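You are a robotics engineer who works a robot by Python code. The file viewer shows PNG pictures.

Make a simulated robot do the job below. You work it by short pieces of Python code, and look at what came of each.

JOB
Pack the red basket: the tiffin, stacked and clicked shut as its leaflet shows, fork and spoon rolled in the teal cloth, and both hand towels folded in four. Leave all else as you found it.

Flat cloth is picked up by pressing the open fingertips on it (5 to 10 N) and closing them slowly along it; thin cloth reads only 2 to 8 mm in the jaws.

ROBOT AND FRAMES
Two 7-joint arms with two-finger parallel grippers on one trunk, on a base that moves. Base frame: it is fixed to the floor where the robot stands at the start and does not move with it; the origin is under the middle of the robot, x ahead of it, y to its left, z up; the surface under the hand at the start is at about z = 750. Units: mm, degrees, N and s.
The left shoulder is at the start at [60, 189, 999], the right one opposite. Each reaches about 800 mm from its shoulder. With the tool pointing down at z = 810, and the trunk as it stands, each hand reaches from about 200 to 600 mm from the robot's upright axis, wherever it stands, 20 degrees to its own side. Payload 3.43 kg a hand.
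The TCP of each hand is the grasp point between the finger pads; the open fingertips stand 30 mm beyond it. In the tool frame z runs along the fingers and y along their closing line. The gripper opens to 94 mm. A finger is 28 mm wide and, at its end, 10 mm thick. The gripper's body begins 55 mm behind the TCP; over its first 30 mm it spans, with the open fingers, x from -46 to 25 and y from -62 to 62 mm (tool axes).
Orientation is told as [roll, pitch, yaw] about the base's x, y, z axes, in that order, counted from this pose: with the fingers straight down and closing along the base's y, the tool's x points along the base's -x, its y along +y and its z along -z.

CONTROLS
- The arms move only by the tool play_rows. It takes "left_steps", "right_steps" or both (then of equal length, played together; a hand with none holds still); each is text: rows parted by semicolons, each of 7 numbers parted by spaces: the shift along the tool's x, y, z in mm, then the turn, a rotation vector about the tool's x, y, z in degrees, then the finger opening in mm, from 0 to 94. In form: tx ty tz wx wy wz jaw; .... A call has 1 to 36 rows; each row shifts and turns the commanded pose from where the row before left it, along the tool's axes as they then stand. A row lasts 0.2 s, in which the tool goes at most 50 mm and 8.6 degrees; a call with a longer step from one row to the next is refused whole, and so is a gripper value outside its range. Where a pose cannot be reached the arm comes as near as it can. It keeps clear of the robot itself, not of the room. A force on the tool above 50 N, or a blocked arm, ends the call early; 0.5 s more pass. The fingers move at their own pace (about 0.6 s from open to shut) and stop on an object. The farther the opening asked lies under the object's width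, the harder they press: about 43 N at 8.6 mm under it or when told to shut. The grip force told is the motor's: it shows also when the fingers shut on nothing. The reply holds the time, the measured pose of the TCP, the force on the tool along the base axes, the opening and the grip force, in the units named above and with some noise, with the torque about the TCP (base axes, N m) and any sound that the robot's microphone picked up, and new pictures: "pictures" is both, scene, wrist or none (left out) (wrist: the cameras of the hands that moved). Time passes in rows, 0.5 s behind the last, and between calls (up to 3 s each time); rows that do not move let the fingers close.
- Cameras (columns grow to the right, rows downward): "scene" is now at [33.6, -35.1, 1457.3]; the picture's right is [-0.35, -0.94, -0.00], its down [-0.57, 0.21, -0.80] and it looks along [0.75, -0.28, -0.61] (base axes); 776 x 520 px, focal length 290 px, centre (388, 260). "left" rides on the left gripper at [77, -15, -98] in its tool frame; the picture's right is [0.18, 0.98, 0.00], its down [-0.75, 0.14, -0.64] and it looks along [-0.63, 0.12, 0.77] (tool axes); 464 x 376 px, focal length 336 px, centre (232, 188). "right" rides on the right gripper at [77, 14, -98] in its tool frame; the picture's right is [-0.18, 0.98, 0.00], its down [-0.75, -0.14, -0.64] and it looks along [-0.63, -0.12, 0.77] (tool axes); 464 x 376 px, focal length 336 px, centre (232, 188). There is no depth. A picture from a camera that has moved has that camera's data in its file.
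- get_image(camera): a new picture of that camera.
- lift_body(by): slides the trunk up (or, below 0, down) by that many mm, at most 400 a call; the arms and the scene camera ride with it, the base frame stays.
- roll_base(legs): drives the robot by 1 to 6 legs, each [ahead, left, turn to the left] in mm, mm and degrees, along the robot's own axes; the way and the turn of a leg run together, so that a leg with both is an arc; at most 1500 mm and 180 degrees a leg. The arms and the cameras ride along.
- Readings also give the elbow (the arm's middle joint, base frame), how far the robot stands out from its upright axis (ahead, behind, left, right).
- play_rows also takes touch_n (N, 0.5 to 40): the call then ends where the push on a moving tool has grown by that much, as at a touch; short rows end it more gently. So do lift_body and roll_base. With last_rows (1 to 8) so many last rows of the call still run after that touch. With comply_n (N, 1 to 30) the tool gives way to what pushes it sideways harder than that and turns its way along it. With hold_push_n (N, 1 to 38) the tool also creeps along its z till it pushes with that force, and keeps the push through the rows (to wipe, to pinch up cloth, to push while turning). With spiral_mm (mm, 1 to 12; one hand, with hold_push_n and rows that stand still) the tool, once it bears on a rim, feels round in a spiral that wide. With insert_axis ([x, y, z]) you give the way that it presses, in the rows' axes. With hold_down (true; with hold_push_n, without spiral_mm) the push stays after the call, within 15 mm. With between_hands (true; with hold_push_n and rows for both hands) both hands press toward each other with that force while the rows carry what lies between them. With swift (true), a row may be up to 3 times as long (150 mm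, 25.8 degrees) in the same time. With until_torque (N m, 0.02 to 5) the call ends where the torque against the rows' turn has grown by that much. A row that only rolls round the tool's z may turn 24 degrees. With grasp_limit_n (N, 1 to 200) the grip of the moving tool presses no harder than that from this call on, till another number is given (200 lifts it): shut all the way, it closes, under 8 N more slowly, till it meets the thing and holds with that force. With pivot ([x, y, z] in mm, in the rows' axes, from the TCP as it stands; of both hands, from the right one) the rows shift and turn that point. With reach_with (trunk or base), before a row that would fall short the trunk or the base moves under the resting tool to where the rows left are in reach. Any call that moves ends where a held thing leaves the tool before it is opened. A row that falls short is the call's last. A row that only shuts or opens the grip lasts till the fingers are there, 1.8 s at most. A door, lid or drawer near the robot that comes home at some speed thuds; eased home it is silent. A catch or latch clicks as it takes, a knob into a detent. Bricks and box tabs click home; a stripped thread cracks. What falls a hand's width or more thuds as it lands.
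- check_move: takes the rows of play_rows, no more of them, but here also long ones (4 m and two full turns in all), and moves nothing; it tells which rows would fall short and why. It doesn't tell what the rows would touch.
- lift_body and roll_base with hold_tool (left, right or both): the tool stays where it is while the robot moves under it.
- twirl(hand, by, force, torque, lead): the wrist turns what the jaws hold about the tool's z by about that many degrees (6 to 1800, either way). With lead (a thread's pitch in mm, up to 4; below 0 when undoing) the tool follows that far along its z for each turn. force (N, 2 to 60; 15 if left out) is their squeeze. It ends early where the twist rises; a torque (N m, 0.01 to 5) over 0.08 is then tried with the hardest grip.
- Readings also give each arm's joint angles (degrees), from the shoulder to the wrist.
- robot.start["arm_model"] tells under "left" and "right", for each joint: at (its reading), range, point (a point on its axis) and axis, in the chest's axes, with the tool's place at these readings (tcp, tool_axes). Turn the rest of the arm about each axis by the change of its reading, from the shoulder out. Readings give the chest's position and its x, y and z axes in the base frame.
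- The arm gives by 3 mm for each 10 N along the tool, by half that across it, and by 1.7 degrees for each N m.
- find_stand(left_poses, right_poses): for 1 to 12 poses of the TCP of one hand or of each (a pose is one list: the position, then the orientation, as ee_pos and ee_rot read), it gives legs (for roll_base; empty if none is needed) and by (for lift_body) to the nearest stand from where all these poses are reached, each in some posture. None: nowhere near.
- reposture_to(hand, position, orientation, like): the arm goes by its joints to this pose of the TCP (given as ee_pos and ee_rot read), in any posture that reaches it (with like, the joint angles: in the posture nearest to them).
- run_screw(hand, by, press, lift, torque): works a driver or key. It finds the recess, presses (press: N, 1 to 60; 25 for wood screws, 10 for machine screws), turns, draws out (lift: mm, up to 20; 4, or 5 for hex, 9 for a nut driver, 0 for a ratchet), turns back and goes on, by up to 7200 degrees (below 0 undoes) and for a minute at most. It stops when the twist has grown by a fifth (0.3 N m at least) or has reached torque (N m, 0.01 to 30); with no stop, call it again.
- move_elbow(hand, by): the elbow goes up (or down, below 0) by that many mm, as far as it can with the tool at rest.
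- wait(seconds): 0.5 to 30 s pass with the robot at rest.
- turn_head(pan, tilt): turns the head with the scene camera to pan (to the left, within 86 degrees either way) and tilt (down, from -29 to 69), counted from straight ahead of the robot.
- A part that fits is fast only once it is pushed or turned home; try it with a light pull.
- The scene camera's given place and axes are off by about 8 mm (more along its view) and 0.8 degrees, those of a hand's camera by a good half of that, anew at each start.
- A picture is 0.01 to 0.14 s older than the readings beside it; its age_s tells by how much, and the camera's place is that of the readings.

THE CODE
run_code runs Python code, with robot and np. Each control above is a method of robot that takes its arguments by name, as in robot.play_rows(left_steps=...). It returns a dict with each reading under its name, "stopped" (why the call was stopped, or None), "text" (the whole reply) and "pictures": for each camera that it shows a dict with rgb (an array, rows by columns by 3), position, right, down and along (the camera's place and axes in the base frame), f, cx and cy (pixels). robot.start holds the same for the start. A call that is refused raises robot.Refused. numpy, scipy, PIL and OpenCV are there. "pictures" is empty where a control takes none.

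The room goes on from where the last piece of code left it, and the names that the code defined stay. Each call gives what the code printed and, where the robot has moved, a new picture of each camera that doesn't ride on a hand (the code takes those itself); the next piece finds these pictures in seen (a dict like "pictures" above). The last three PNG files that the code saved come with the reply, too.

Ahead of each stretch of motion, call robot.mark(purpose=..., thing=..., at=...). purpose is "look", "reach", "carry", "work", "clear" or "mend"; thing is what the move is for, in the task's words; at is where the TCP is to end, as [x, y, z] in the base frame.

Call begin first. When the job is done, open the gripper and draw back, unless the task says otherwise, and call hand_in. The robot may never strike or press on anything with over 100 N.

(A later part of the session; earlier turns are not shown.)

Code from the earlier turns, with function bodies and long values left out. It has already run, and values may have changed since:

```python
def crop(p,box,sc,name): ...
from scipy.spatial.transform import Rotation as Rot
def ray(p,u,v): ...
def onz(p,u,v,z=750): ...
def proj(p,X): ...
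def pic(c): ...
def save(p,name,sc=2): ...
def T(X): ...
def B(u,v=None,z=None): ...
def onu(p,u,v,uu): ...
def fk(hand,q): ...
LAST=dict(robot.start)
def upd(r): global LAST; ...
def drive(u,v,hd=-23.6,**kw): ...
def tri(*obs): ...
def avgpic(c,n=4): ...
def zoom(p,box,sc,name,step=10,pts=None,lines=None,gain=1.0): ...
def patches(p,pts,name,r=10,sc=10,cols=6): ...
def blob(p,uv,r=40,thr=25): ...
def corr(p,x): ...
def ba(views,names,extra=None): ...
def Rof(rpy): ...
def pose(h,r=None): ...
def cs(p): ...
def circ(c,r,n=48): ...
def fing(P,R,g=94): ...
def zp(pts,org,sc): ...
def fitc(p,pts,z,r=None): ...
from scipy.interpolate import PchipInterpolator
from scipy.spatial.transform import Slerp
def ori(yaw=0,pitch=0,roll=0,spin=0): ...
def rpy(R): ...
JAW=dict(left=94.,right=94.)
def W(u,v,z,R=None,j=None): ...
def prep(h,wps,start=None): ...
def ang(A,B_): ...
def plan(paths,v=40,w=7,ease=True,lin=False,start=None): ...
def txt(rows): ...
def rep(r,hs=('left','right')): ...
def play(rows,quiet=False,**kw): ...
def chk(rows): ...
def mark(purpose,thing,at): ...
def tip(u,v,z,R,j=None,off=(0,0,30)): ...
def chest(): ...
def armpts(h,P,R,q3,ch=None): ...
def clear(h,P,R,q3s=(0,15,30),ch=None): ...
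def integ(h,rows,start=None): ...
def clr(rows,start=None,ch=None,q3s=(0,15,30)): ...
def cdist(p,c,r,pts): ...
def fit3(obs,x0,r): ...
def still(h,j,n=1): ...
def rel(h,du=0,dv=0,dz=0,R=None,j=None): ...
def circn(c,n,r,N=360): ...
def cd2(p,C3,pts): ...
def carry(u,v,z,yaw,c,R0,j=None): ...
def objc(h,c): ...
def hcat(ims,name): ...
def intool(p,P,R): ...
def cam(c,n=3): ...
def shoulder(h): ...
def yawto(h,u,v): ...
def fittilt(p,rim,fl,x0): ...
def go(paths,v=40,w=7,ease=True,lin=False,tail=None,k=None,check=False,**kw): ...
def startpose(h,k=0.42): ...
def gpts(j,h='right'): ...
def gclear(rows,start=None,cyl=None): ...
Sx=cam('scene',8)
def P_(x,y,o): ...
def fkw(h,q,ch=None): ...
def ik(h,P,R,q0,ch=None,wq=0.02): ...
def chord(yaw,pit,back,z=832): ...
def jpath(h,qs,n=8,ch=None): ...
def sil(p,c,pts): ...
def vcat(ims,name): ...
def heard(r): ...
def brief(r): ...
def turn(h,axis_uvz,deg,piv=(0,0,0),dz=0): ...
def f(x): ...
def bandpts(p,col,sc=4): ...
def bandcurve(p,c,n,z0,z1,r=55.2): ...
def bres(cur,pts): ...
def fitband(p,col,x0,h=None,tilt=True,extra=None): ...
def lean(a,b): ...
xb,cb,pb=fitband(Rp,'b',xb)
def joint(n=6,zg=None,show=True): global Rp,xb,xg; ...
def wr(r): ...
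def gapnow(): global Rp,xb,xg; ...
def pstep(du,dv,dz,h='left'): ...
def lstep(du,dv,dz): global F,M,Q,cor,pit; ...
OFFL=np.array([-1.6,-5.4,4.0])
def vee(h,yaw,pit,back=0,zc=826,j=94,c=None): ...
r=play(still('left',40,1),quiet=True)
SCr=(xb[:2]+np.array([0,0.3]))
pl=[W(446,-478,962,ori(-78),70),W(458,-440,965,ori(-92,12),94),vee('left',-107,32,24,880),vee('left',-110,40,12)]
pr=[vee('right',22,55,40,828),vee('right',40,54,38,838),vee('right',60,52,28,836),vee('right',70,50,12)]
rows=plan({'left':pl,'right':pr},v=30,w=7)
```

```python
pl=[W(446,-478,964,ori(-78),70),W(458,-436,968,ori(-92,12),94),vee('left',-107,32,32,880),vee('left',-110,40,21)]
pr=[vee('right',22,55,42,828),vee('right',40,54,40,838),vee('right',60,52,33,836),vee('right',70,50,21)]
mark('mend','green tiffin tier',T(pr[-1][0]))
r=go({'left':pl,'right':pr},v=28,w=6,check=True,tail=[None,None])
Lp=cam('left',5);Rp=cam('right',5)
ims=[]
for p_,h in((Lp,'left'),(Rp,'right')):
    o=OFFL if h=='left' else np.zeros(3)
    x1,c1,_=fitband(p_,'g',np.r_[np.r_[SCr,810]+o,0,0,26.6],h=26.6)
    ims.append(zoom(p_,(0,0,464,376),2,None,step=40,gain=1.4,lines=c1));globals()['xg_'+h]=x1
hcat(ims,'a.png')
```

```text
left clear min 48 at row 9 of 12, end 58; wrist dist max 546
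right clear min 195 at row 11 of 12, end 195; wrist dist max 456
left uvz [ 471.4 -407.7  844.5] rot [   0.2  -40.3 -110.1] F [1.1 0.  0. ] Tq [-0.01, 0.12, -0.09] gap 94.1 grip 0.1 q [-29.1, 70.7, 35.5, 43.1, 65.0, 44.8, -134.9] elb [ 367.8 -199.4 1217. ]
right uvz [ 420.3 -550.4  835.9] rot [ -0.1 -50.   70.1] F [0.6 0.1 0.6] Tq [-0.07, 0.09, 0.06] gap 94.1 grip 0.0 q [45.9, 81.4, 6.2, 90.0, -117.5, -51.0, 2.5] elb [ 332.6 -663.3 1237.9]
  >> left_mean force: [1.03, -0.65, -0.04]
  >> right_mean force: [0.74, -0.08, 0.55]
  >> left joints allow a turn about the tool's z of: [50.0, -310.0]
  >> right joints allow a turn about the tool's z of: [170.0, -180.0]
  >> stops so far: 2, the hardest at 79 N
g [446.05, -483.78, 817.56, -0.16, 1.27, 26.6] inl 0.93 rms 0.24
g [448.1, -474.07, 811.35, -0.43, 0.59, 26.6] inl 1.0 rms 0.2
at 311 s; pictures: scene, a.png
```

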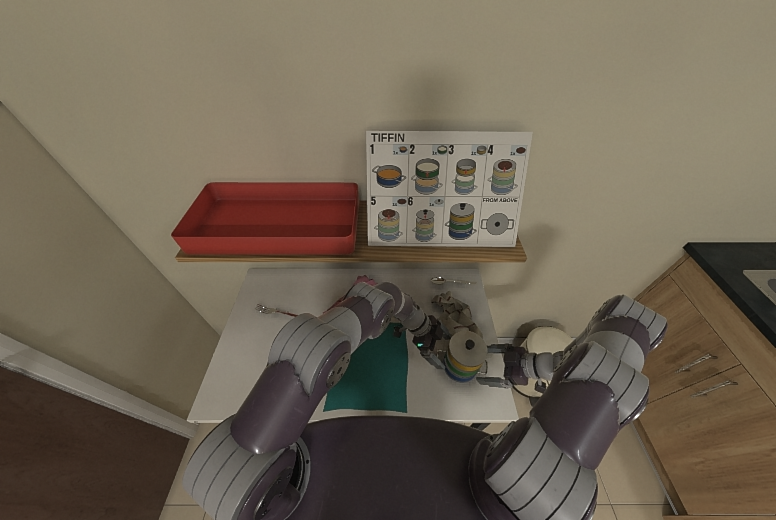

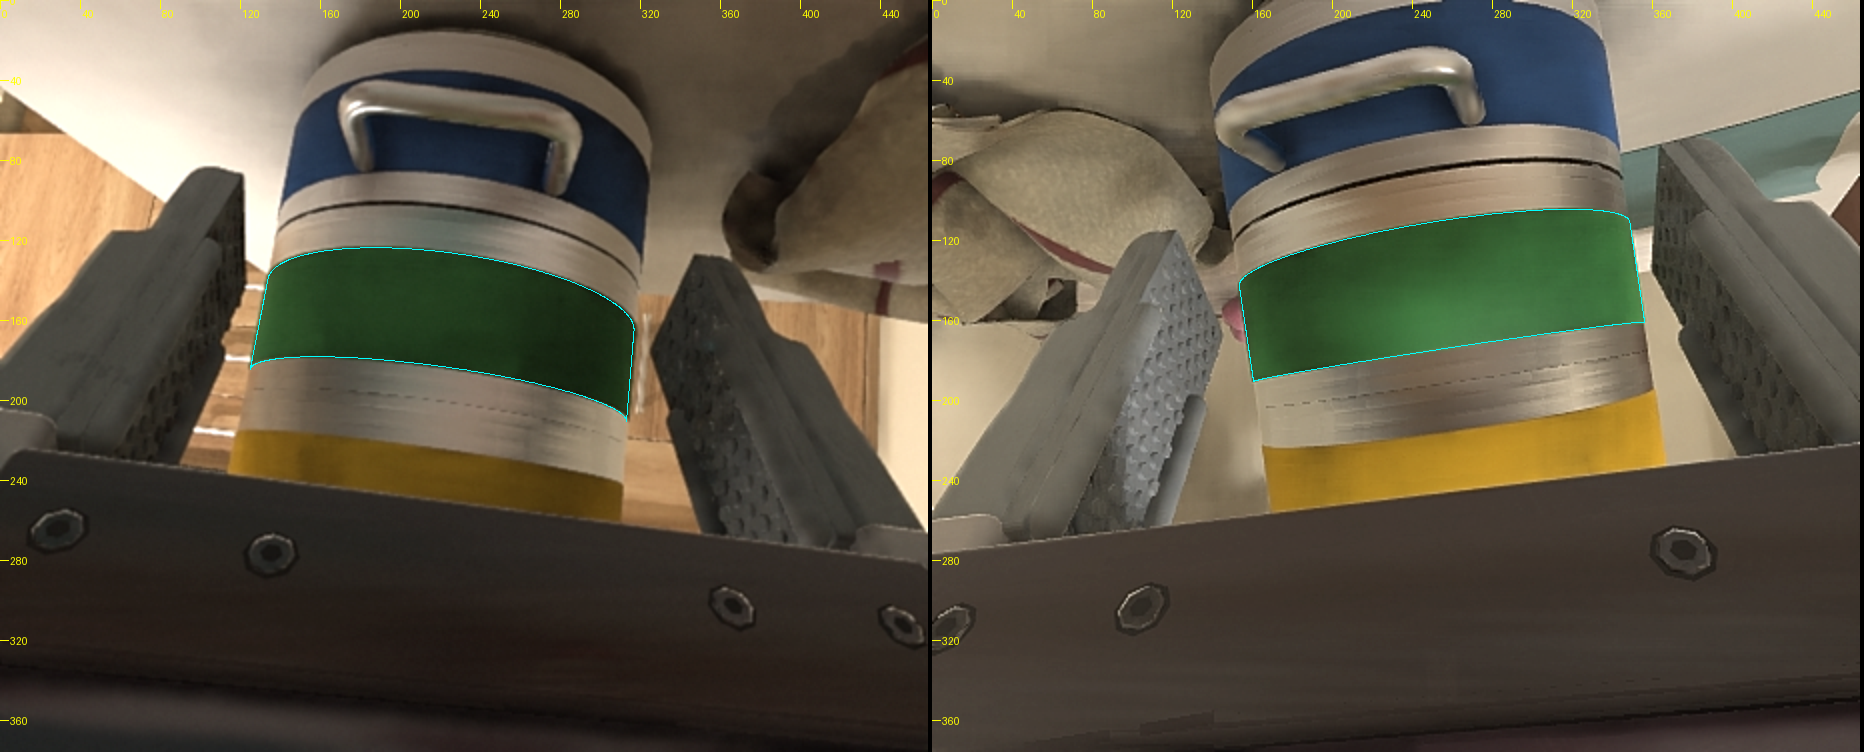

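```python
SCr=xg_right[:2].copy();OFFL=xg_left[:3]-xg_right[:3]
ZF={h:T(LAST[h+'_mean force']) for h in('left','right')};a70=np.array([np.cos(np.radians(70)),np.sin(np.radians(70)),0]);l70=np.array([-a70[1],a70[0],0])
def vrep(r):
    o={}
    for h in('left','right'):
        F=T(r.get(h+'_mean force',r[h+'_ft_force']))-ZF[h];o[h]=np.array([F@a70,F@l70,F[2]])
        print(h,T(pose(h)[0]),'F(a,l,z)',np.round(o[h],1),'Tq',np.round(T(r[h+'_ft_torque']),2).tolist(),'gap',r[h+'_finger_gap'],end=' | ')
    print(heard(r),r['stopped'] or '');return o
def vstep(dl,dr,n=2):
    rows={}
    for h,d in(('left',dl),('right',dr)):
        e=pose(h)[1].T@B(*(d[0]*a70+d[1]*l70+np.array([0,0,d[2]])));rows[h]=[list(e/n)+[0,0,0,94]]*n+[[0]*6+[94]]*2
    return vrep(play(rows,quiet=True))
mark('mend','green tiffin tier',T(vee('right',70,50,0)[0]))
r=go({'left':[vee('left',-110,40,3)],'right':[vee('right',70,50,3)]},v=6,ease=False,tail=[None,None],quiet=True);o=vrep(r)
for i in range(4):
    if min(o['left'][0],-o['right'][0])>4: break
    o=vstep((-2.2 if o['left'][0]<1.5 or -o['right'][0]>1.5 else -0.5,0,0),(2.2 if -o['right'][0]<1.5 or o['left'][0]>1.5 else 0.5,0,0))
def look2():
    global Lp,Rp
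    Lp=cam('left',3);Rp=cam('right',3)
    hcat([zoom(p_,(60,20,400,260),2.7,None,step=40,gain=1.4) for p_ in(Lp,Rp)],'a.png')
look2()
```

```text
left [ 467.1 -426.9  846. ] F(a,l,z) [ 2.4 -0.4  1.1] Tq [0.03, 0.08, -0.05] gap 94.1 | right [ 426.  -532.3  835.2] F(a,l,z) [-1.7  0.2 -0.4] Tq [-0.08, 0.06, 0.06] gap 94.1 | [] 
left [ 467.1 -427.4  846.1] F(a,l,z) [9.  0.2 0.8] Tq [0.12, 0.05, -0.07] gap 94.1 | right [ 426.3 -532.1  835.3] F(a,l,z) [-7.8  0.8 -0.8] Tq [-0.14, 0.09, 0.09] gap 94.1 | []
at 313 s; pictures: scene, a.png
```

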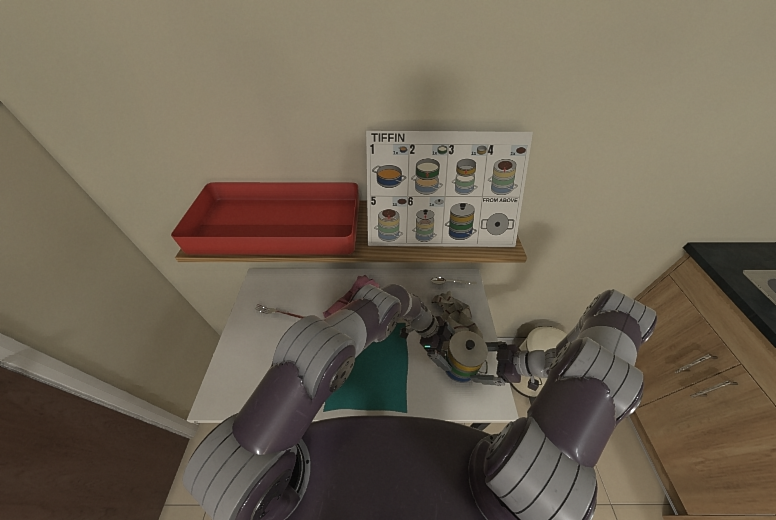

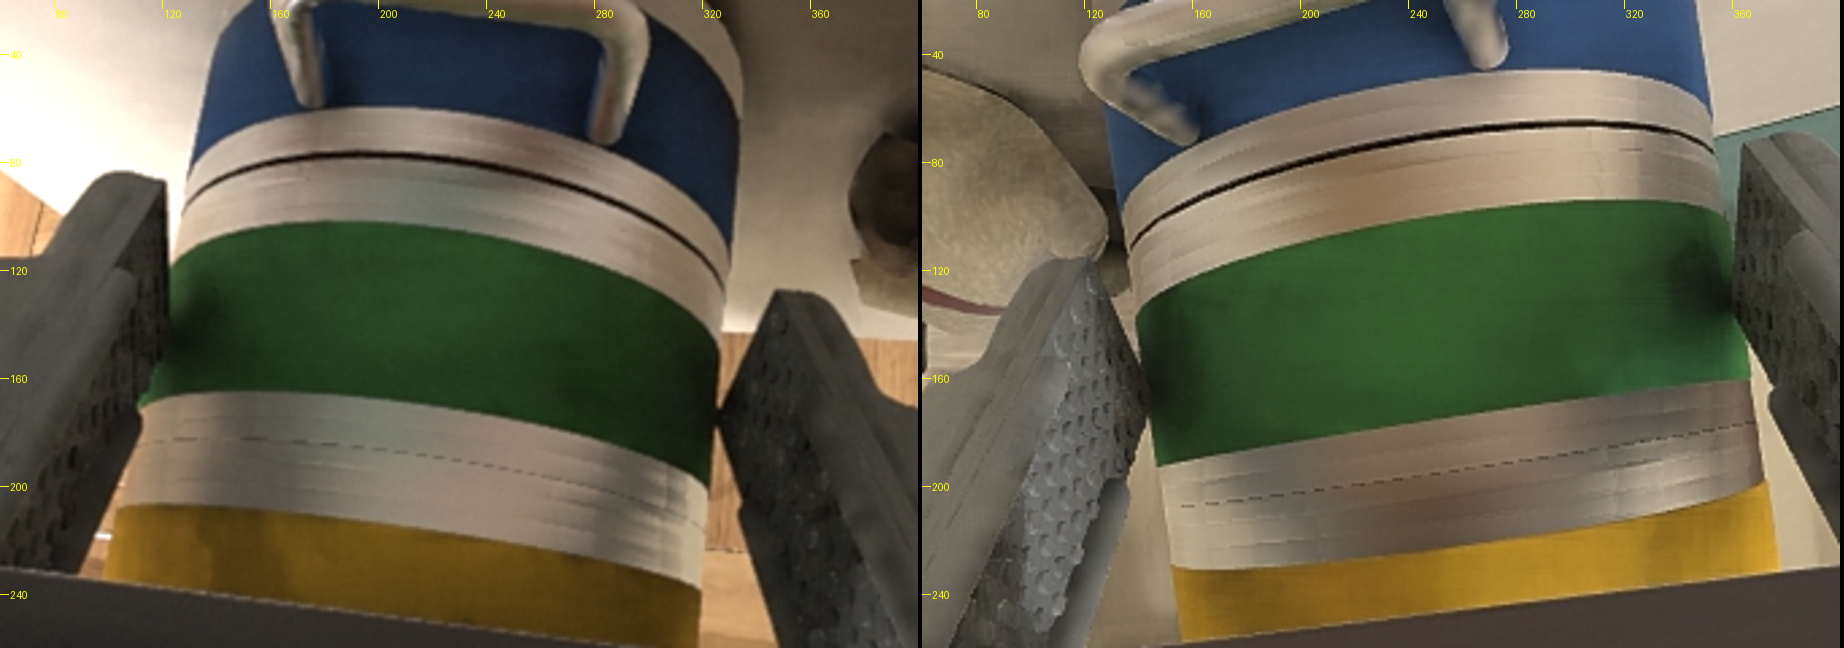

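```python
mark('work','green tiffin tier',T(pose('right')[0])-[0,0,2])
def bal(o,sq,dz):
    ea=(o['left'][0]+o['right'][0]-1.0)/2/3.0      # net push along the squeeze axis
    ez=(o['left'][2]-o['right'][2])/2/3.0
    return (-sq+ea,o['left'][1]/8,dz+ez),(sq+ea,o['right'][1]/8,dz-ez)
for sq,dz in((3.2,-0.6),(3.2,-0.8),(0,-1.2),(0,-1.0),(0,-1.0),(0.5,-1.0)):
    o=vstep(*bal(o,sq,dz))
    if heard(LAST) or LAST['stopped'] or o['left'][2]+o['right'][2]>28: break
look2()
```

```text
left [ 466.8 -427.8  846.3] F(a,l,z) [16.4 -0.7  0.5] Tq [0.23, -0.03, -0.05] gap 94.1 | right [ 426.9 -531.6  835.6] F(a,l,z) [-16.2   2.   -1.2] Tq [-0.12, 0.11, 0.2] gap 94.1 | [] 
left [ 466.6 -428.1  846.5] F(a,l,z) [26.  -1.7  0.3] Tq [0.35, -0.06, -0.02] gap 94.1 | right [ 427.  -531.5  835.6] F(a,l,z) [-25.5   2.4   2.8] Tq [-0.16, 0.16, 0.25] gap 94.1 | [] 
left [ 466.9 -428.1  846.2] F(a,l,z) [25.7  0.8  5.6] Tq [0.27, 0.04, -0.14] gap 94.1 | right [ 427.  -531.4  835.6] F(a,l,z) [-25.    1.4   2.3] Tq [-0.17, 0.19, 0.12] gap 94.1 | [] 
left [ 466.8 -428.1  846.2] F(a,l,z) [26.2 -0.7  5.2] Tq [0.28, 0.04, -0.1] gap 94.1 | right [ 427.  -531.4  835.3] F(a,l,z) [-25.4   1.7   8.2] Tq [0.02, 0.12, 0.17] gap 94.1 | [] 
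left [ 466.9 -428.1  845.9] F(a,l,z) [26.7  0.3  9.4] Tq [0.16, 0.07, -0.13] gap 94.1 | right [ 427.  -531.4  835.3] F(a,l,z) [-25.4   1.4   7.4] Tq [0.02, 0.14, 0.15] gap 94.1 | [] 
left [ 466.8 -427.9  845.2] F(a,l,z) [29.4  1.6  8.8] Tq [0.25, 0.05, -0.14] gap 94.1 | right [ 427.  -531.5  834.3] F(a,l,z) [-27.7   1.7   9.3] Tq [0.03, 0.11, 0.12] gap 94.1 | ['heard: snap']
at 318 s; pictures: scene, a.png
```

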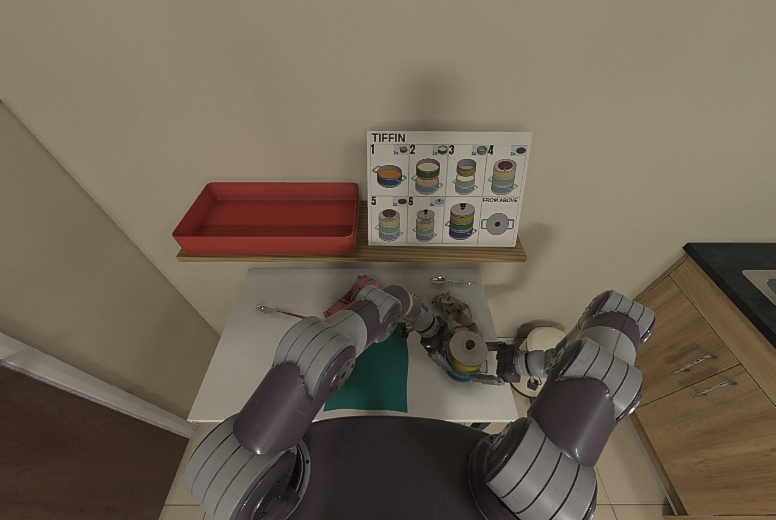

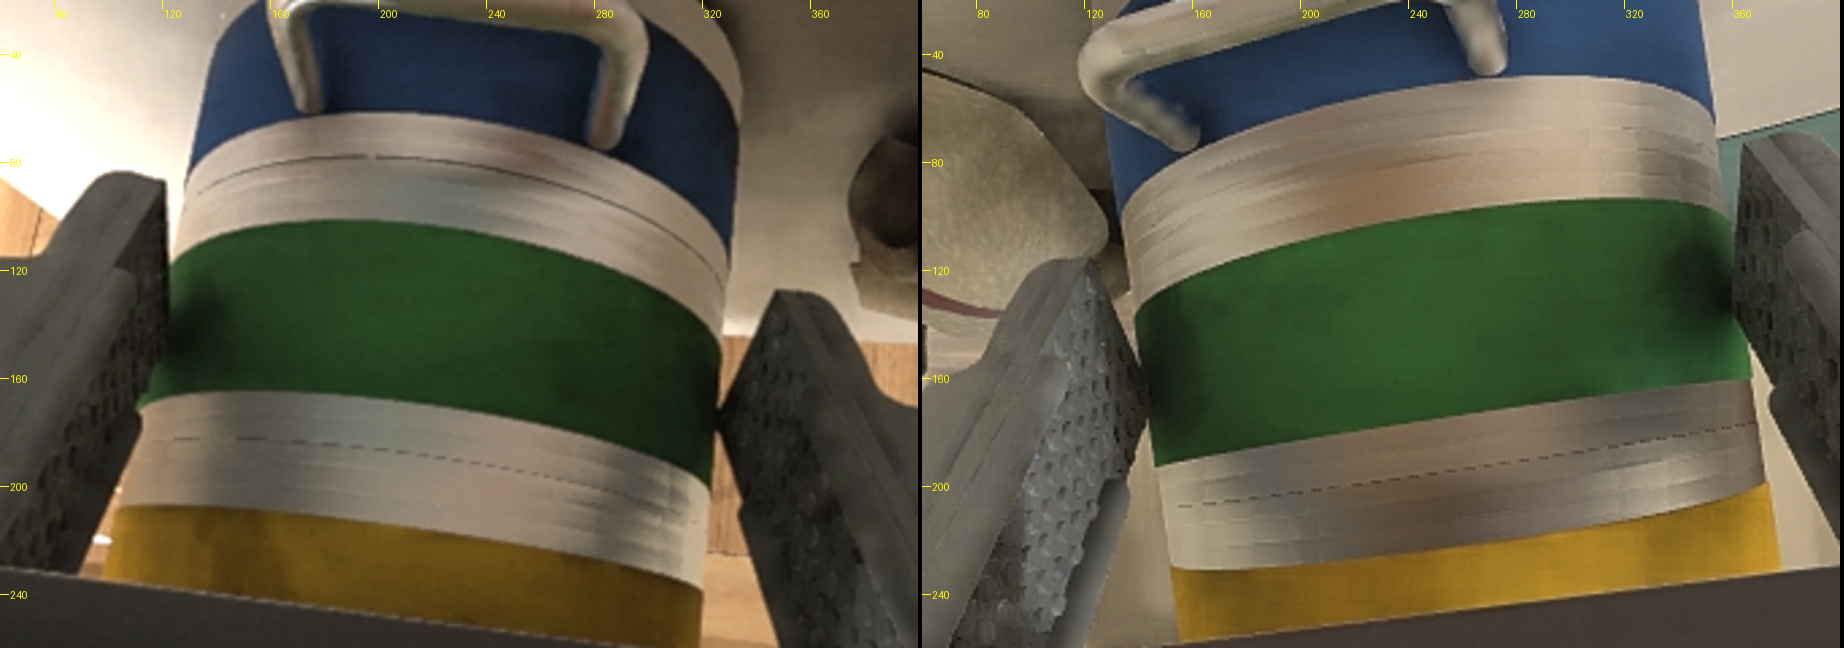

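```python
mark('clear','tiffin',T(vee('right',70,50,15)[0]))
rows={}
for h,s in(('left',1),('right',-1)):
    Rt=pose(h)[1].T;rows[h]=[list(Rt@B(*(s*a*a70+np.array([0,0,z_]))))+[0,0,0,94] for a,z_ in((1.5,1.8),(3,1.6),(3,0.8),(4,0.3),(6,0),(8,0))]+[[0]*6+[94]]
o=vrep(play(rows,quiet=True));look2()
for p_,h in((Lp,'left'),(Rp,'right')):
    o_=OFFL if h=='left' else np.zeros(3)
    globals()['xg_'+h]=fitband(p_,'g',np.r_[np.r_[SCr,810]+o_,0,0,26.6],h=26.6)[0]
Sx=cam('scene',8);zoom(Sx,(160,160,540,430),4.5,'b.png',step=20,gain=1.4)
```

```text
left [ 471.9 -412.7  845. ] F(a,l,z) [-0.3  0.5  0.1] Tq [0.03, 0.07, -0.07] gap 94.1 | right [ 420.  -547.2  833.8] F(a,l,z) [-0.  -0.1 -0.3] Tq [-0.04, 0.1, 0.08] gap 94.1 | [] 
Traceback (most recent call last):
  File "code138", line 8, in <module>
    globals()['xg_'+h]=fitband(p_,'g',np.r_[np.r_[SCr,810]+o_,0,0,26.6],h=26.6)[0]
                       ~~~~~~~^^^^^^^^^^^^^^^^^^^^^^^^^^^^^^^^^^^^^^^^^^^^^^^^^
  File "code122", line 32, in fitband
    s=least_squares(f,x,loss='cauchy',f_scale=fs,diff_step=None,x_scale=1);x=s.x
  File "code122", line 29, in f
    return bres(bandcurve(p,x[:3],n,0,h or x[5]),pts)
  File "code122", line 23, in bres
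    d,i=cKDTree(A).query(pts);w=pts-A[i];e=w[:,0]*Tn[i,1]-w[:,1]*Tn[i,0]
        ~~~~~~~^^^
ValueError: data must be finite, check for nan or inf values
at 321 s; pictures: scene, a.png
```

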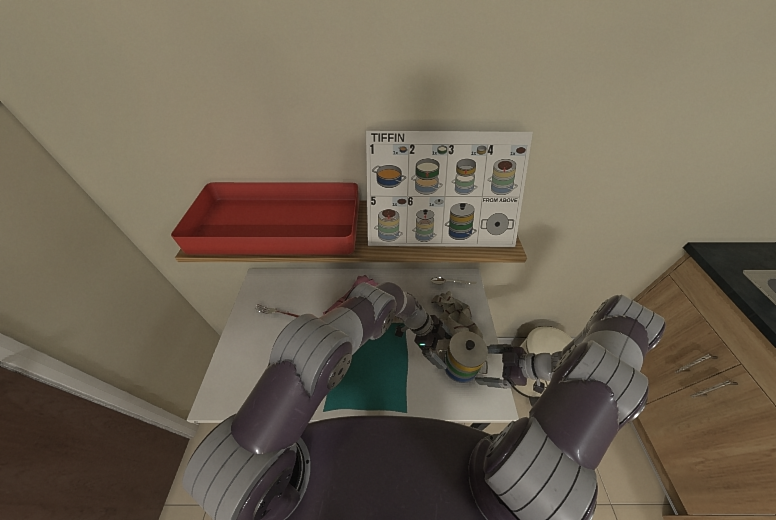

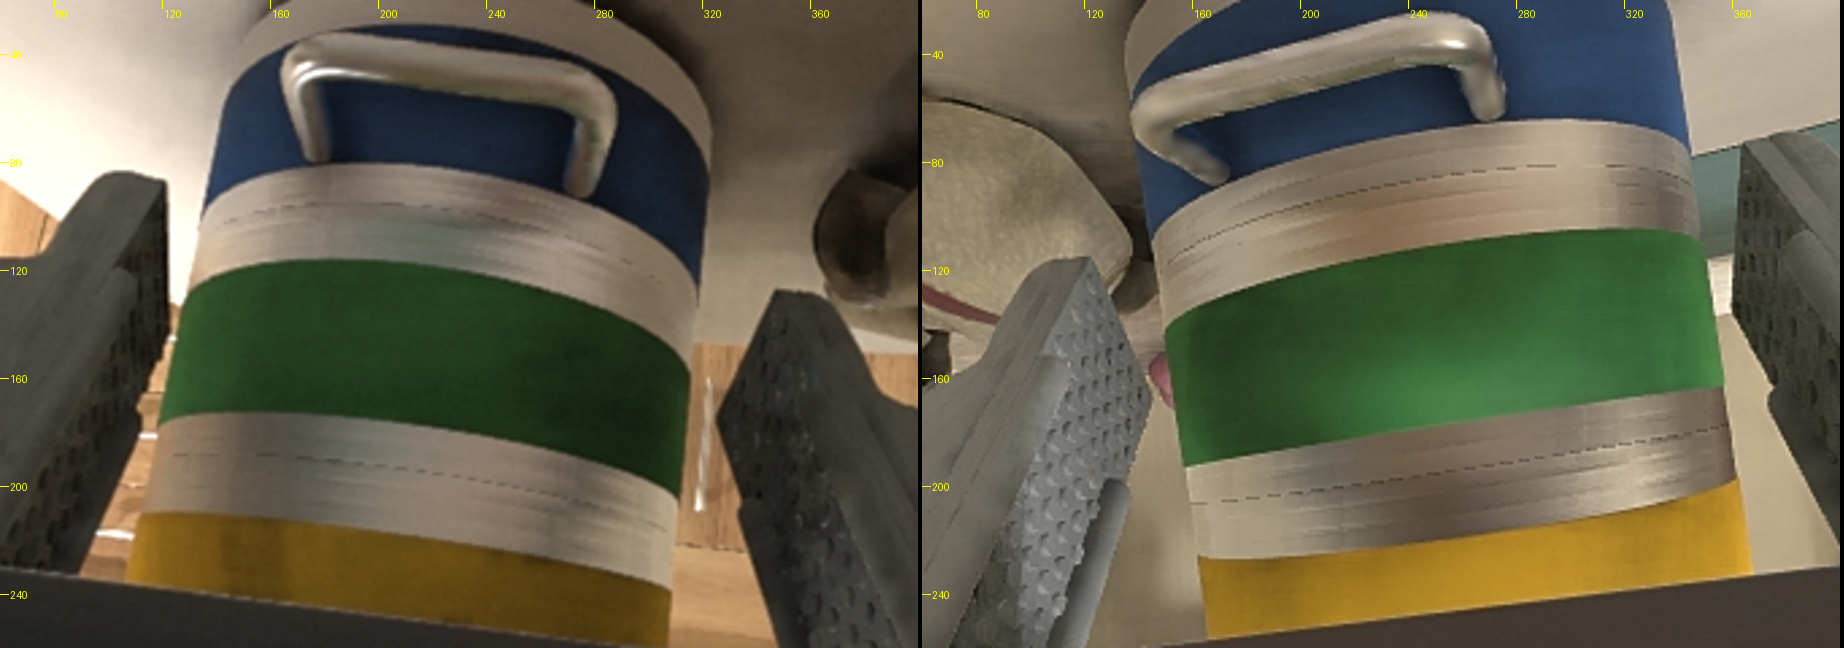

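```python
Sx=cam('scene',10);zoom(Sx,(165,170,375,270),8,'b.png',step=10,gain=1.5)
Lp=cam('left',4);Rp=cam('right',4)
for p_,h in((Lp,'left'),(Rp,'right')):
    o_=OFFL if h=='left' else np.zeros(3)
    print(fitband(p_,'b',np.r_[np.r_[SCr,766]+o_,0,0,26.6],h=26.6)[0])
# handle roots (left camera picture, from the 2.7x crop)
for q in zp([(317,160),(580,195)],(60,20),2.7): print('L root',T(onz(Lp,*q,795)))
for q in zp([(1222-922,180),(1492-922,118)],(60,20),2.7): print('R root',T(onz(Rp,*q,789)))
print(T(Sx['position']))
```

```text
b [481.34, -354.0, 898.19, 24.27, 82.44, 26.6] inl 0.52 rms 0.32
[ 481.3 -354.   898.2   24.3   82.4   26.6]
b [447.44, -474.68, 766.3, -0.49, 0.09, 26.6] inl 0.64 rms 0.19
[ 447.4 -474.7  766.3   -0.5    0.1   26.6]
L root [ 432.9 -431.9  795. ]
L root [ 478.7 -443.1  795. ]
R root [ 464.  -520.2  789. ]
R root [ 417.1 -510.1  789. ]
[  67.3 -247.2 1702.8]
at 321 s; pictures: b.png
```

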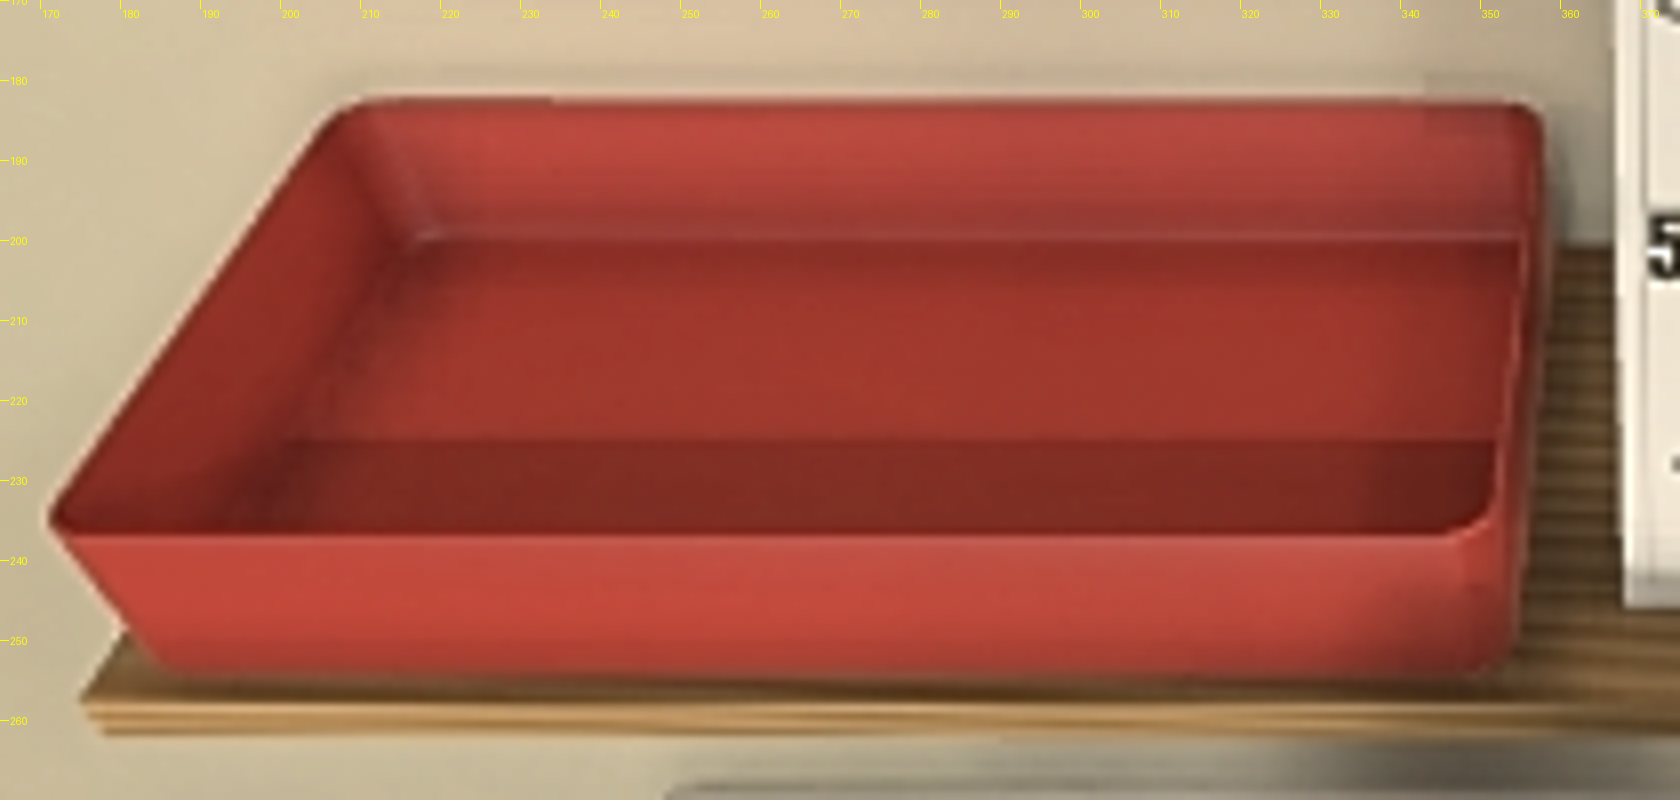

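```python
for n_,q,z_ in(('rim FL',(171,235),1171),('rim F',(260,236.8),1171),('rim R',(352,230),1171),('rim B',(280,182.5),1171),('rim L',(190,208),1171),('floor B',(280,199.7),1106),('floor BL',(216,201),1106),('floor L',(201,225),1106),('bottom F',(260,254.5),1102),('shelf F',(260,258),1102)):
    print(n_,T(onz(Sx,*q,z_)))
def chestat(u,v,z,hd=-23.6):
    A=Rot.from_euler('z',hd,degrees=True).as_matrix();return B(u+2,v,z),A
print(chest())
KN=np.array([445.6,-481.3])
def knob(u,v,zh,yaw,pit,j=None,zt=14): return tip(u,v,zh,ori(yaw,pit),j,(0,0,zt))
for pit in(35,45,55,60):
    P,R,_=knob(*KN,918,-58,pit);q,e=ik('left',P,R,[-40,70,15,70,0,0,-20]);s='pit %d pick %s %.1f'%(pit,np.round(q).astype(int).tolist(),e)
    for bv,bz in((-175,1242),(-100,1242),(-175,1330)):
        ch=chestat(50,bv,bz)
        for zz in(1358,1273):
            P,R,_=knob(728,265,zz,26,pit);q,e=ik('left',P,R,[30,70,15,50,0,30,-20],ch);s+='\n    base %d z %d zz %d %s %.1f'%(bv,bz,zz,np.round(q).astype(int).tolist(),e)
    print(s)
```

```text
rim FL [ 607.6  336.7 1171. ]
rim F [ 607.1  100.6 1171. ]
rim R [ 639.6 -137.5 1171. ]
rim B [ 854.5  115.1 1171. ]
rim L [ 719.9  340.  1171. ]
floor B [ 851.2  132.3 1106. ]
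floor BL [ 838.4  343.  1106. ]
floor L [ 719.5  339.4 1106. ]
bottom F [ 606.8  123.3 1102. ]
shelf F [ 593.7  119.2 1102. ]
(array([ -50. , -249.8, 1242.1]), array([[ 0.9,  0.4,  0. ],
       [-0.4,  0.9, -0. ],
       [-0. ,  0. ,  1. ]]))
pit 35 pick [-50, 56, 17, 88, -16, -17, 9] 0.0
    base -175 z 1242 zz 1358 [21, 50, -12, 45, -3, 55, 5] 24.2
    base -175 z 1242 zz 1273 [21, 56, -11, 45, -3, 55, 6] 0.5
    base -100 z 1242 zz 1358 [14, 46, -12, 52, -8, 55, 14] 17.4
    base -100 z 1242 zz 1273 [13, 43, 2, 50, -9, 50, 16] 0.0
    base -175 z 1330 zz 1358 [21, 54, -5, 42, -3, 55, 6] 0.0
    base -175 z 1330 zz 1273 [21, 49, 6, 51, -4, 39, 7] 0.0
pit 45 pick [-49, 55, 24, 89, -11, -33, 3] 0.0
    base -175 z 1242 zz 1358 [21, 46, -4, 41, -5, 52, 6] 0.0
    base -175 z 1242 zz 1273 [21, 40, 7, 56, -7, 33, 9] 0.0
    base -100 z 1242 zz 1358 [13, 37, 1, 51, -13, 47, 18] 0.0
    base -100 z 1242 zz 1273 [13, 32, 12, 61, -18, 32, 25] 0.0
    base -175 z 1330 zz 1358 [21, 39, 7, 56, -7, 33, 9] 0.0
    base -175 z 1330 zz 1273 [21, 40, 16, 60, -11, 20, 14] 0.0
pit 55 pick [-49, 56, 29, 88, -10, -48, 1] 0.0
    base -175 z 1242 zz 1358 [21, 33, 6, 57, -9, 30, 11] 0.0
    base -175 z 1242 zz 1273 [21, 29, 20, 60, -16, 16, 19] 0.0
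    base -100 z 1242 zz 1358 [12, 25, 13, 60, -24, 30, 29] 0.0
    base -100 z 1242 zz 1273 [12, 16, 42, 49, -33, 21, 39] 0.1
    base -175 z 1330 zz 1358 [21, 29, 21, 60, -17, 16, 19] 0.0
    base -175 z 1330 zz 1273 [21, 24, 52, 39, -23, 11, 26] 0.1
pit 60 pick [-48, 58, 31, 86, -10, -56, 1] 0.0
    base -175 z 1242 zz 1358 [21, 29, 11, 60, -14, 20, 16] 0.0
    base -175 z 1242 zz 1273 [21, 20, 42, 47, -23, 12, 25] 0.1
    base -100 z 1242 zz 1358 [12, 17, 28, 55, -32, 24, 37] 0.1
    base -100 z 1242 zz 1273 [12, 8, 64, 32, -37, 21, 43] 0.1
    base -175 z 1330 zz 1358 [21, 19, 43, 46, -23, 12, 25] 0.1
    base -175 z 1330 zz 1273 [21, 39, 12, 78, 28, -10, -25] 0.0
at 321 s; pictures: none, as the robot has not moved
```

```python
def knob(u,v,zh,yaw,pit,j=None,back=0,up=0):
    a=np.array([np.cos(np.radians(yaw)),np.sin(np.radians(yaw))]);return tip(u-a[0]*back,v-a[1]*back,zh+up,ori(yaw,pit),j,(4,0,19))
for zz in(1358,1273):
    P,R,_=knob(708,262,zz,27,57);q,e=ik('left',P,R,[30,50,5,50,0,30,0]);print(np.round(q),e,clear('left',P,R,(0,15,30),None))
pl=[vee('left',-104,34,40,875),knob(*KN,918,-78,18,70,back=85,up=30),knob(*KN,918,-56,22,56,back=70,up=36),knob(*KN,918,-54,42,50,back=55,up=24),knob(*KN,918,-54,57,48,back=42,up=12)]
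pr=[vee('right',68,50,50,835),vee('right',58,48,85,850),vee('right',45,45,105,865),W(335,-575,890,ori(30,42),70),W(330,-570,900,ori(18,40),50)]
rows=plan({'left':pl,'right':pr},v=34,w=7)
chk(rows);clr(rows);CY=[[SCr[0],SCr[1]-3,55,900],[SCr[0],SCr[1]-3,13,926],[SCr[0]-15,SCr[1]-65,26,796],[SCr[0]+15,SCr[1]+62,26,796]];gclear(rows,cyl=CY)
q=LAST['left_joint angles']
for P,R in integ('left',rows['left']):
    q,e=ik('left',P,R,q);print(np.round(q).astype(int).tolist(),round(e,1))
```

```text
[29. 35.  3. 57.  4. 28. -4.] 0.005470953258177901 (np.float64(167.09250713294261), np.float64(546.2700510992797))
[29. 33. 12. 65.  8. 12. -9.] 0.01745018084366505 (np.float64(100.3811660379688), np.float64(514.5188856479755))
16 rows: left hand would fall short: row 14, 15 (row 14: joint 3, 5 at its end (1 is at the shoulder); short by 4.0 mm and 4.0 degrees; another posture of the arm reaches the last pose; with reach_with the robot looks for a place from which the rows are in reach)
left clear min 54 at row 1 of 16, end 192; wrist dist max 508
right clear min 201 at row 0 of 16, end 286; wrist dist max 455
left gap to stack per row [8, 15, 17, 15, 24, 36, 43, 46, 46, 45, 41, 35, 28, 23, 18, 16] lowest 906
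right gap to stack per row [11, 20, 29, 36, 43, 49, 55, 63, 71, 80, 77, 69, 63, 59, 57, 57] lowest 868
[-30, 65, 37, 47, 64, 42, -133] 0.0
[-30, 55, 41, 55, 64, 38, -131] 0.0
[-31, 49, 42, 61, 64, 33, -125] 0.0
[-34, 43, 41, 68, 63, 28, -117] 0.0
[-37, 40, 39, 75, 60, 23, -107] 0.0
[-40, 39, 33, 82, 55, 18, -95] 0.0
[-43, 40, 26, 89, 48, 14, -80] 0.0
[-45, 37, 30, 89, 54, 10, -78] 0.0
[-48, 36, 32, 89, 60, 6, -75] 0.0
[-50, 35, 34, 89, 64, 3, -71] 0.0
[-50, 20, 63, 69, 69, 2, -73] 0.0
[-50, 8, 91, 46, 72, 3, -76] 0.0
[-50, 8, 95, 46, 164, 9, -167] 0.4
[-49, 11, 95, 47, 164, 20, -168] 5.8
[-48, 16, 95, 46, 164, 31, -170] 9.9
[-47, 19, 95, 45, 164, 36, -171] 11.5
at 321 s; pictures: scene
```

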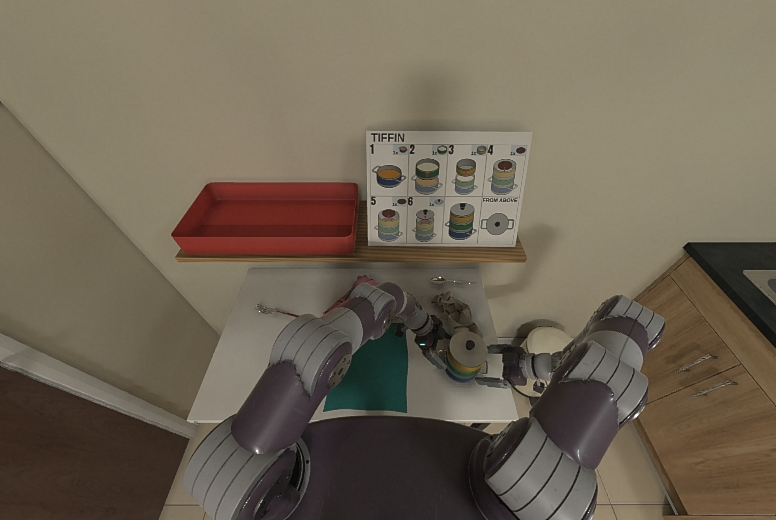

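```python
def ikq(h,wp,q0,ch=None): 
    q,e=ik(h,wp[0],wp[1],q0,ch);return q
q0=np.array(LAST['left_joint angles'],float)
qe=ikq('left',knob(*KN,918,-54,57,back=42,up=12),[-48,50,25,95,0,-50,-5])
q1=ikq('left',vee('left',-100,30,50,885),q0)
q2=ikq('left',knob(*KN,918,-50,10,back=75,up=40),[-48,50,15,90,0,15,-5])
print(np.round([q0,q1,q2,qe]))
def jrows(h,qs,jaws,n=10,ch=None):
    wp=jpath(h,qs,n,ch);P0,R0=pose(h);Pp,Rt=fkw(h,qs[0],ch);dP=P0-Pp[-1];dR=R0@Rt.T;out=[]
    for i,(P,R,_) in enumerate(wp):
        a=1-(i+1)/n;out.append((P+a*dP,Rot.from_rotvec(a*Rot.from_matrix(dR).as_rotvec()).as_matrix()@R,float(np.interp((i+1)/n,np.linspace(0,1,len(jaws)),jaws))))
    return out
def resamp(h,wps,n):
    P0,R0=pose(h);Ps=np.array([P0]+[w[0] for w in wps]);Rs=Rot.from_matrix([R0]+[w[1] if w[1] is not None else R0 for w in wps]);J=[JAW[h]]
    for w in wps: J.append(J[-1] if w[2] is None else w[2])
    s=np.linspace(0,1,len(Ps));t=np.linspace(0,1,n+1)[1:]
    return list(zip(PchipInterpolator(s,Ps)(t),Slerp(s,Rs)(t).as_matrix(),np.interp(t,s,J)))
pl=jrows('left',[q0,q1,q2,qe],[94,80,55,48],12)
prr=resamp('right',pr,12)
rows=plan({'left':pl,'right':prr},v=34,w=7)
c=chk(rows);print([k for k in c]);clr(rows);gclear(rows,cyl=CY)
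q=q0
for P,R in integ('left',rows['left']):
    q,e=ik('left',P,R,q);print(np.round(q).astype(int).tolist(),round(e,1),T(P))
```

```text
[[ -30.   71.   35.   42.   64.   45. -133.]
 [ -31.   48.   42.   63.   64.   31. -126.]
 [ -52.   46.   14.   92.   -1.   18.    3.]
 [ -50.   52.   31.  100.   -4.  -59.   -0.]]
20 rows: every row is in reach
['stopped', 'text', 'every row is in reach', 'pictures']
left clear min 51 at row 1 of 20, end 192; wrist dist max 507
right clear min 195 at row 0 of 20, end 286; wrist dist max 457
left gap to stack per row [5, 7, 18, 27, 30, 32, 34, 32, 29, 29, 34, 45, 42, 27, 14, 7, 6, 7, 11, 14] lowest 906
right gap to stack per row [9, 14, 19, 24, 29, 35, 43, 52, 61, 69, 79, 76, 65, 62, 60, 58, 57, 57, 57, 57] lowest 868
[-30, 65, 37, 47, 64, 42, -132] 0.0 [ 474.6 -408.6  868.5]
[-30, 55, 40, 55, 63, 37, -129] 0.0 [ 476.2 -398.1  899.3]
[-31, 50, 42, 61, 62, 33, -125] 0.0 [ 464.7 -382.9  902.4]
[-32, 47, 42, 67, 61, 29, -118] 0.0 [ 442.7 -372.6  902.2]
[-34, 47, 39, 71, 57, 28, -108] 0.0 [ 425.7 -368.7  900.2]
[-37, 48, 36, 75, 52, 26, -96] 0.0 [ 413.6 -370.1  903.6]
[-39, 48, 31, 79, 45, 25, -81] 0.0 [ 405.3 -374.3  912.2]
[-42, 48, 27, 83, 37, 24, -65] 0.0 [ 400.  -381.6  923.4]
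[-44, 48, 23, 85, 28, 24, -48] 0.0 [ 398.4 -390.9  936.6]
[-47, 47, 20, 86, 18, 23, -29] 0.0 [ 398.  -402.2  951.4]
[-50, 46, 18, 87, 8, 22, -12] 0.0 [ 399.3 -415.4  967.4]
[-52, 44, 18, 88, 0, 20, 1] 0.0 [ 399.  -425.3  978.2]
[-52, 43, 20, 90, -2, 14, 3] 0.0 [ 398.3 -424.6  969.7]
[-52, 44, 23, 91, -1, 3, 2] 0.0 [ 402.5 -431.1  956.5]
[-52, 44, 26, 92, -3, -8, 3] 0.0 [ 407.2 -438.   947.2]
[-52, 45, 29, 92, -3, -19, 3] 0.0 [ 411.  -443.2  940.8]
[-51, 45, 32, 93, -4, -30, 2] 0.0 [ 412.7 -445.5  938.2]
[-51, 46, 35, 93, -3, -41, 1] 0.0 [ 412.8 -444.   938.8]
[-51, 46, 38, 93, -3, -52, 0] 0.0 [ 412.8 -439.6  941.3]
[-50, 47, 40, 93, -4, -57, 0] 0.0 [ 412.8 -436.2  943.7]
at 321 s; pictures: scene
```

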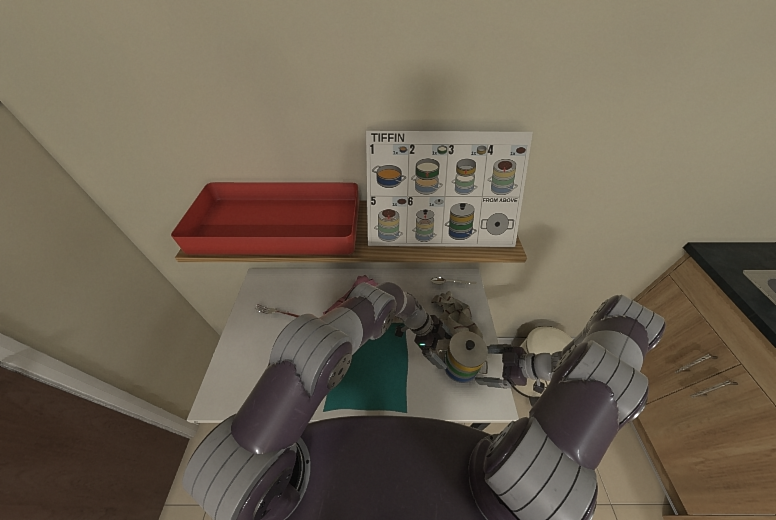

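```python
qa=ikq('left',vee('left',-108,38,42,842),q0)
pl=jrows('left',[q0,qa,q1,q2],[94,85,70,58],9)+[knob(*KN,918,-51,33,52,back=66,up=36),knob(*KN,918,-54,57,48,back=42,up=16)]
prr=resamp('right',pr,11)
rows=plan({'left':pl,'right':prr},v=34,w=7)
c=chk(rows);clr(rows);gclear(rows,cyl=CY)
if 'every row' in c['text']:
    mark('reach','tiffin',T(pl[-1][0]))
    r=play(rows)
    Lp=cam('left',5);zoom(Lp,(100,20,360,240),5,'a.png',step=20,gain=1.5,lines=[proj(Lp,circ((KN[0],KN[1],z_),r_)) for z_,r_ in((900,55),(924,12.5))])
```

```text
21 rows: every row is in reach
left clear min 48 at row 1 of 21, end 190; wrist dist max 509
right clear min 196 at row 0 of 21, end 286; wrist dist max 457
left gap to stack per row [7, 15, 23, 23, 26, 38, 56, 61, 69, 75, 61, 40, 40, 49, 48, 45, 41, 36, 30, 23, 20] lowest 910
right gap to stack per row [9, 15, 21, 26, 32, 41, 52, 64, 75, 78, 71, 65, 62, 60, 59, 58, 58, 57, 57, 57, 57] lowest 868
left uvz [ 412.9 -435.4  947.6] rot [ -0.1 -56.9 -53.6] F [ 0.8 -2.3  0.2] Tq [0.18, 0.09, 0.08] gap 47.5 grip 0.1 q [-50.1, 49.6, 34.2, 97.8, -3.6, -58.7, 0.0] elb [ 293.4 -274.4 1331. ]
right uvz [ 329.2 -569.9  899.9] rot [ -0.1 -39.9  18. ] F [0.1 0.4 0. ] Tq [-0.04, 0.02, -0.03] gap 51.2 grip 0.0 q [62.2, 55.2, 30.4, 122.2, -54.0, -51.3, -36.4] elb [ 248.1 -692.6 1314. ]
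  >> left joints allow a turn about the tool's z of: [170.0, -170.0]
  >> right joints allow a turn about the tool's z of: [210.0, -170.0]
  >> stops so far: 2, the hardest at 79 N
at 325 s; pictures: scene, a.png
```

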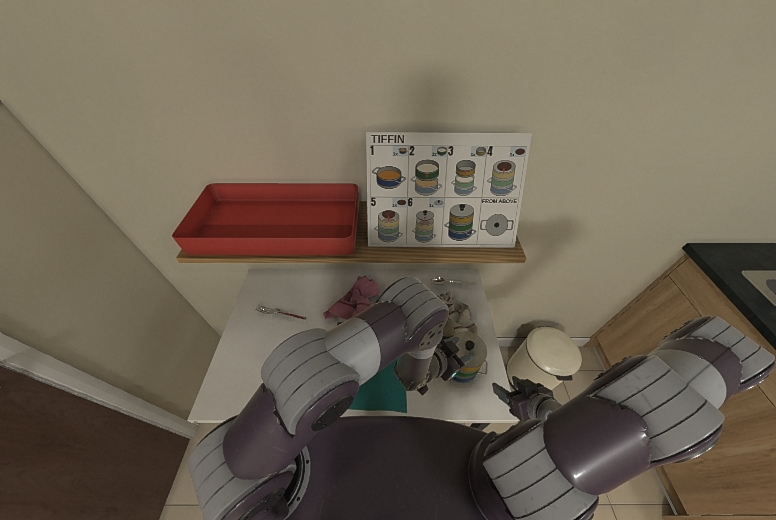

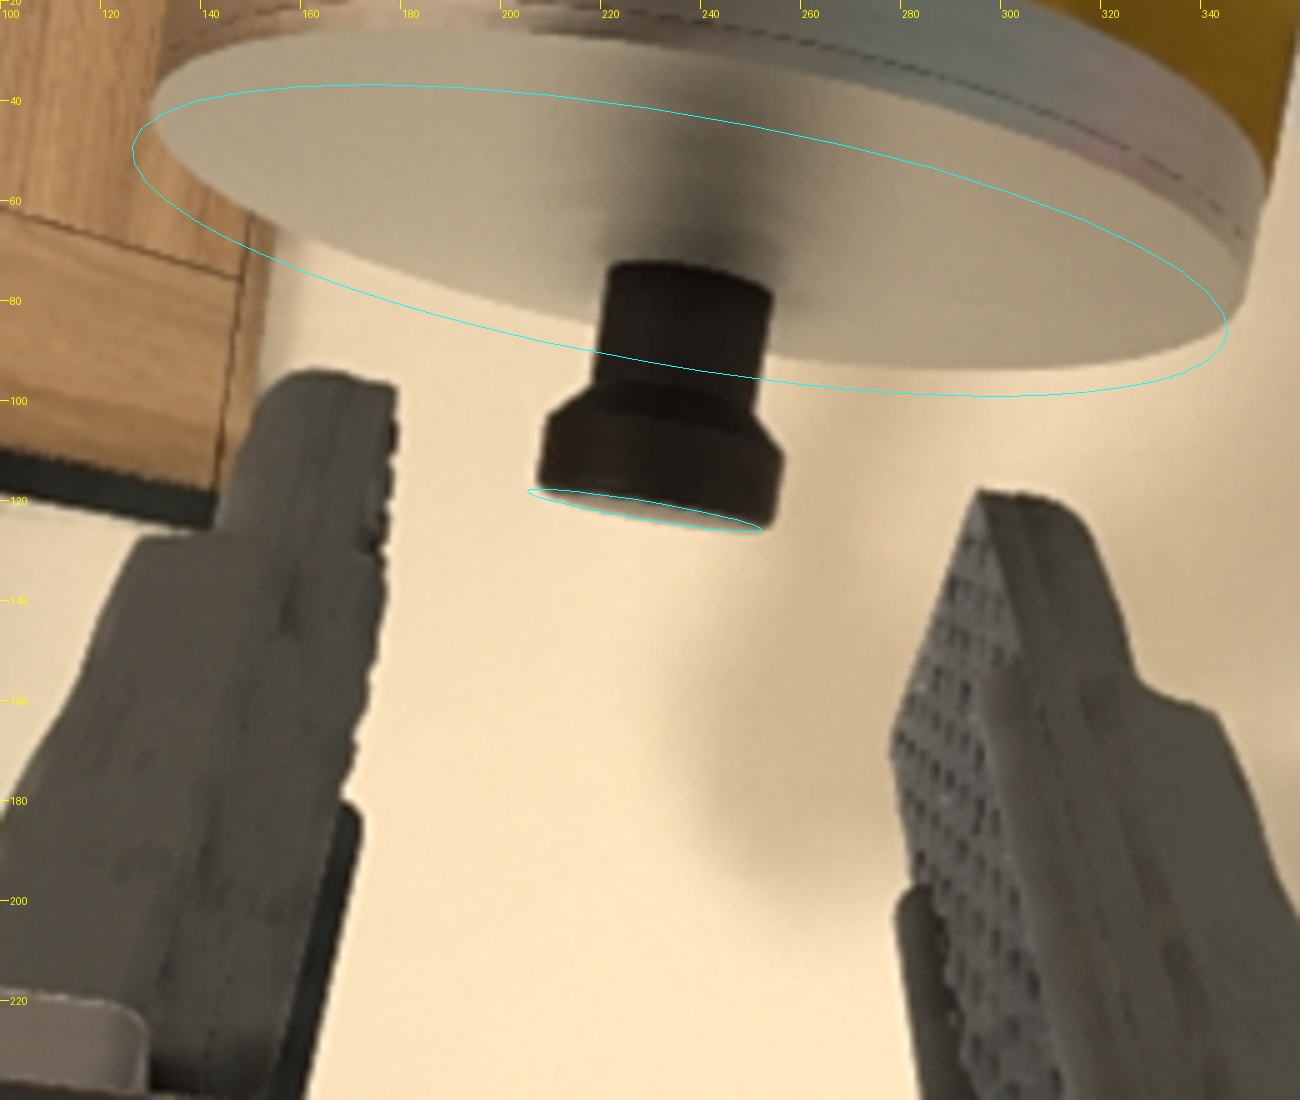

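```python
pts=zp([(152,100),(200,52),(300,31),(400,27),(500,30),(700,58),(900,108),(1100,176),(1200,230),(1243,295),(1200,335),(1100,360),(980,369),(850,364),(520,308),(400,268),(280,220),(190,165)],(100,20),5)
LC,e=fit3([(Lp,pts)],[KN[0],KN[1],896],55);print(LC,e)
KN=LC[:2];ZH=LC[2]+24
def knob(u,v,zh,yaw,pit,j=None,back=0,up=0):
    a=np.array([np.cos(np.radians(yaw)),np.sin(np.radians(yaw))]);return tip(u-a[0]*back,v-a[1]*back,zh+up,ori(yaw,pit),j,(2,0,16))
r=go({'left':[knob(*KN,ZH,-54,57,42,back=14,up=3),knob(*KN,ZH,-54,57,36)]},v=[18,10],tail=[0],quiet=True);brief(r)
mark('carry','tiffin',(690,250,1282))
r=go({'left':[knob(*KN,ZH,-54,57,up=7),knob(*KN,ZH,-54,57,up=30)]},v=[2.5,7],ease=False,tail=[None,None],quiet=True);brief(r)
Sx=cam('scene',4);Rp=cam('right',4)
hcat([zoom(Sx,(410,300,530,410),6,None,gain=1.5),zoom(Rp,(0,0,464,376),1.75,None,step=40,gain=1.3)],'a.png')
```

```text
[ 446.5 -481.3  895.9] 0.85
  left [ 439.5 -471.3  930. ] F [ 2.5 -1.1  0.6] Tq [0.09, 0.12, 0.08] gap 24.4 |  right [ 330.1 -569.6  900.2] F [0.1 0.3 0. ] Tq [-0.03, 0.01, -0.02] gap 51.2 |[] 
  left [ 438.7 -472.1  960.4] F [ 0.7 -1.9 -7.3] Tq [0.18, 0.12, 0.05] gap 24.4 |  right [ 330.1 -569.8  900.1] F [0.1 0.2 0. ] Tq [-0.03, 0.01, -0.02] gap 51.2 |[]
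at 329 s; pictures: scene, a.png
```

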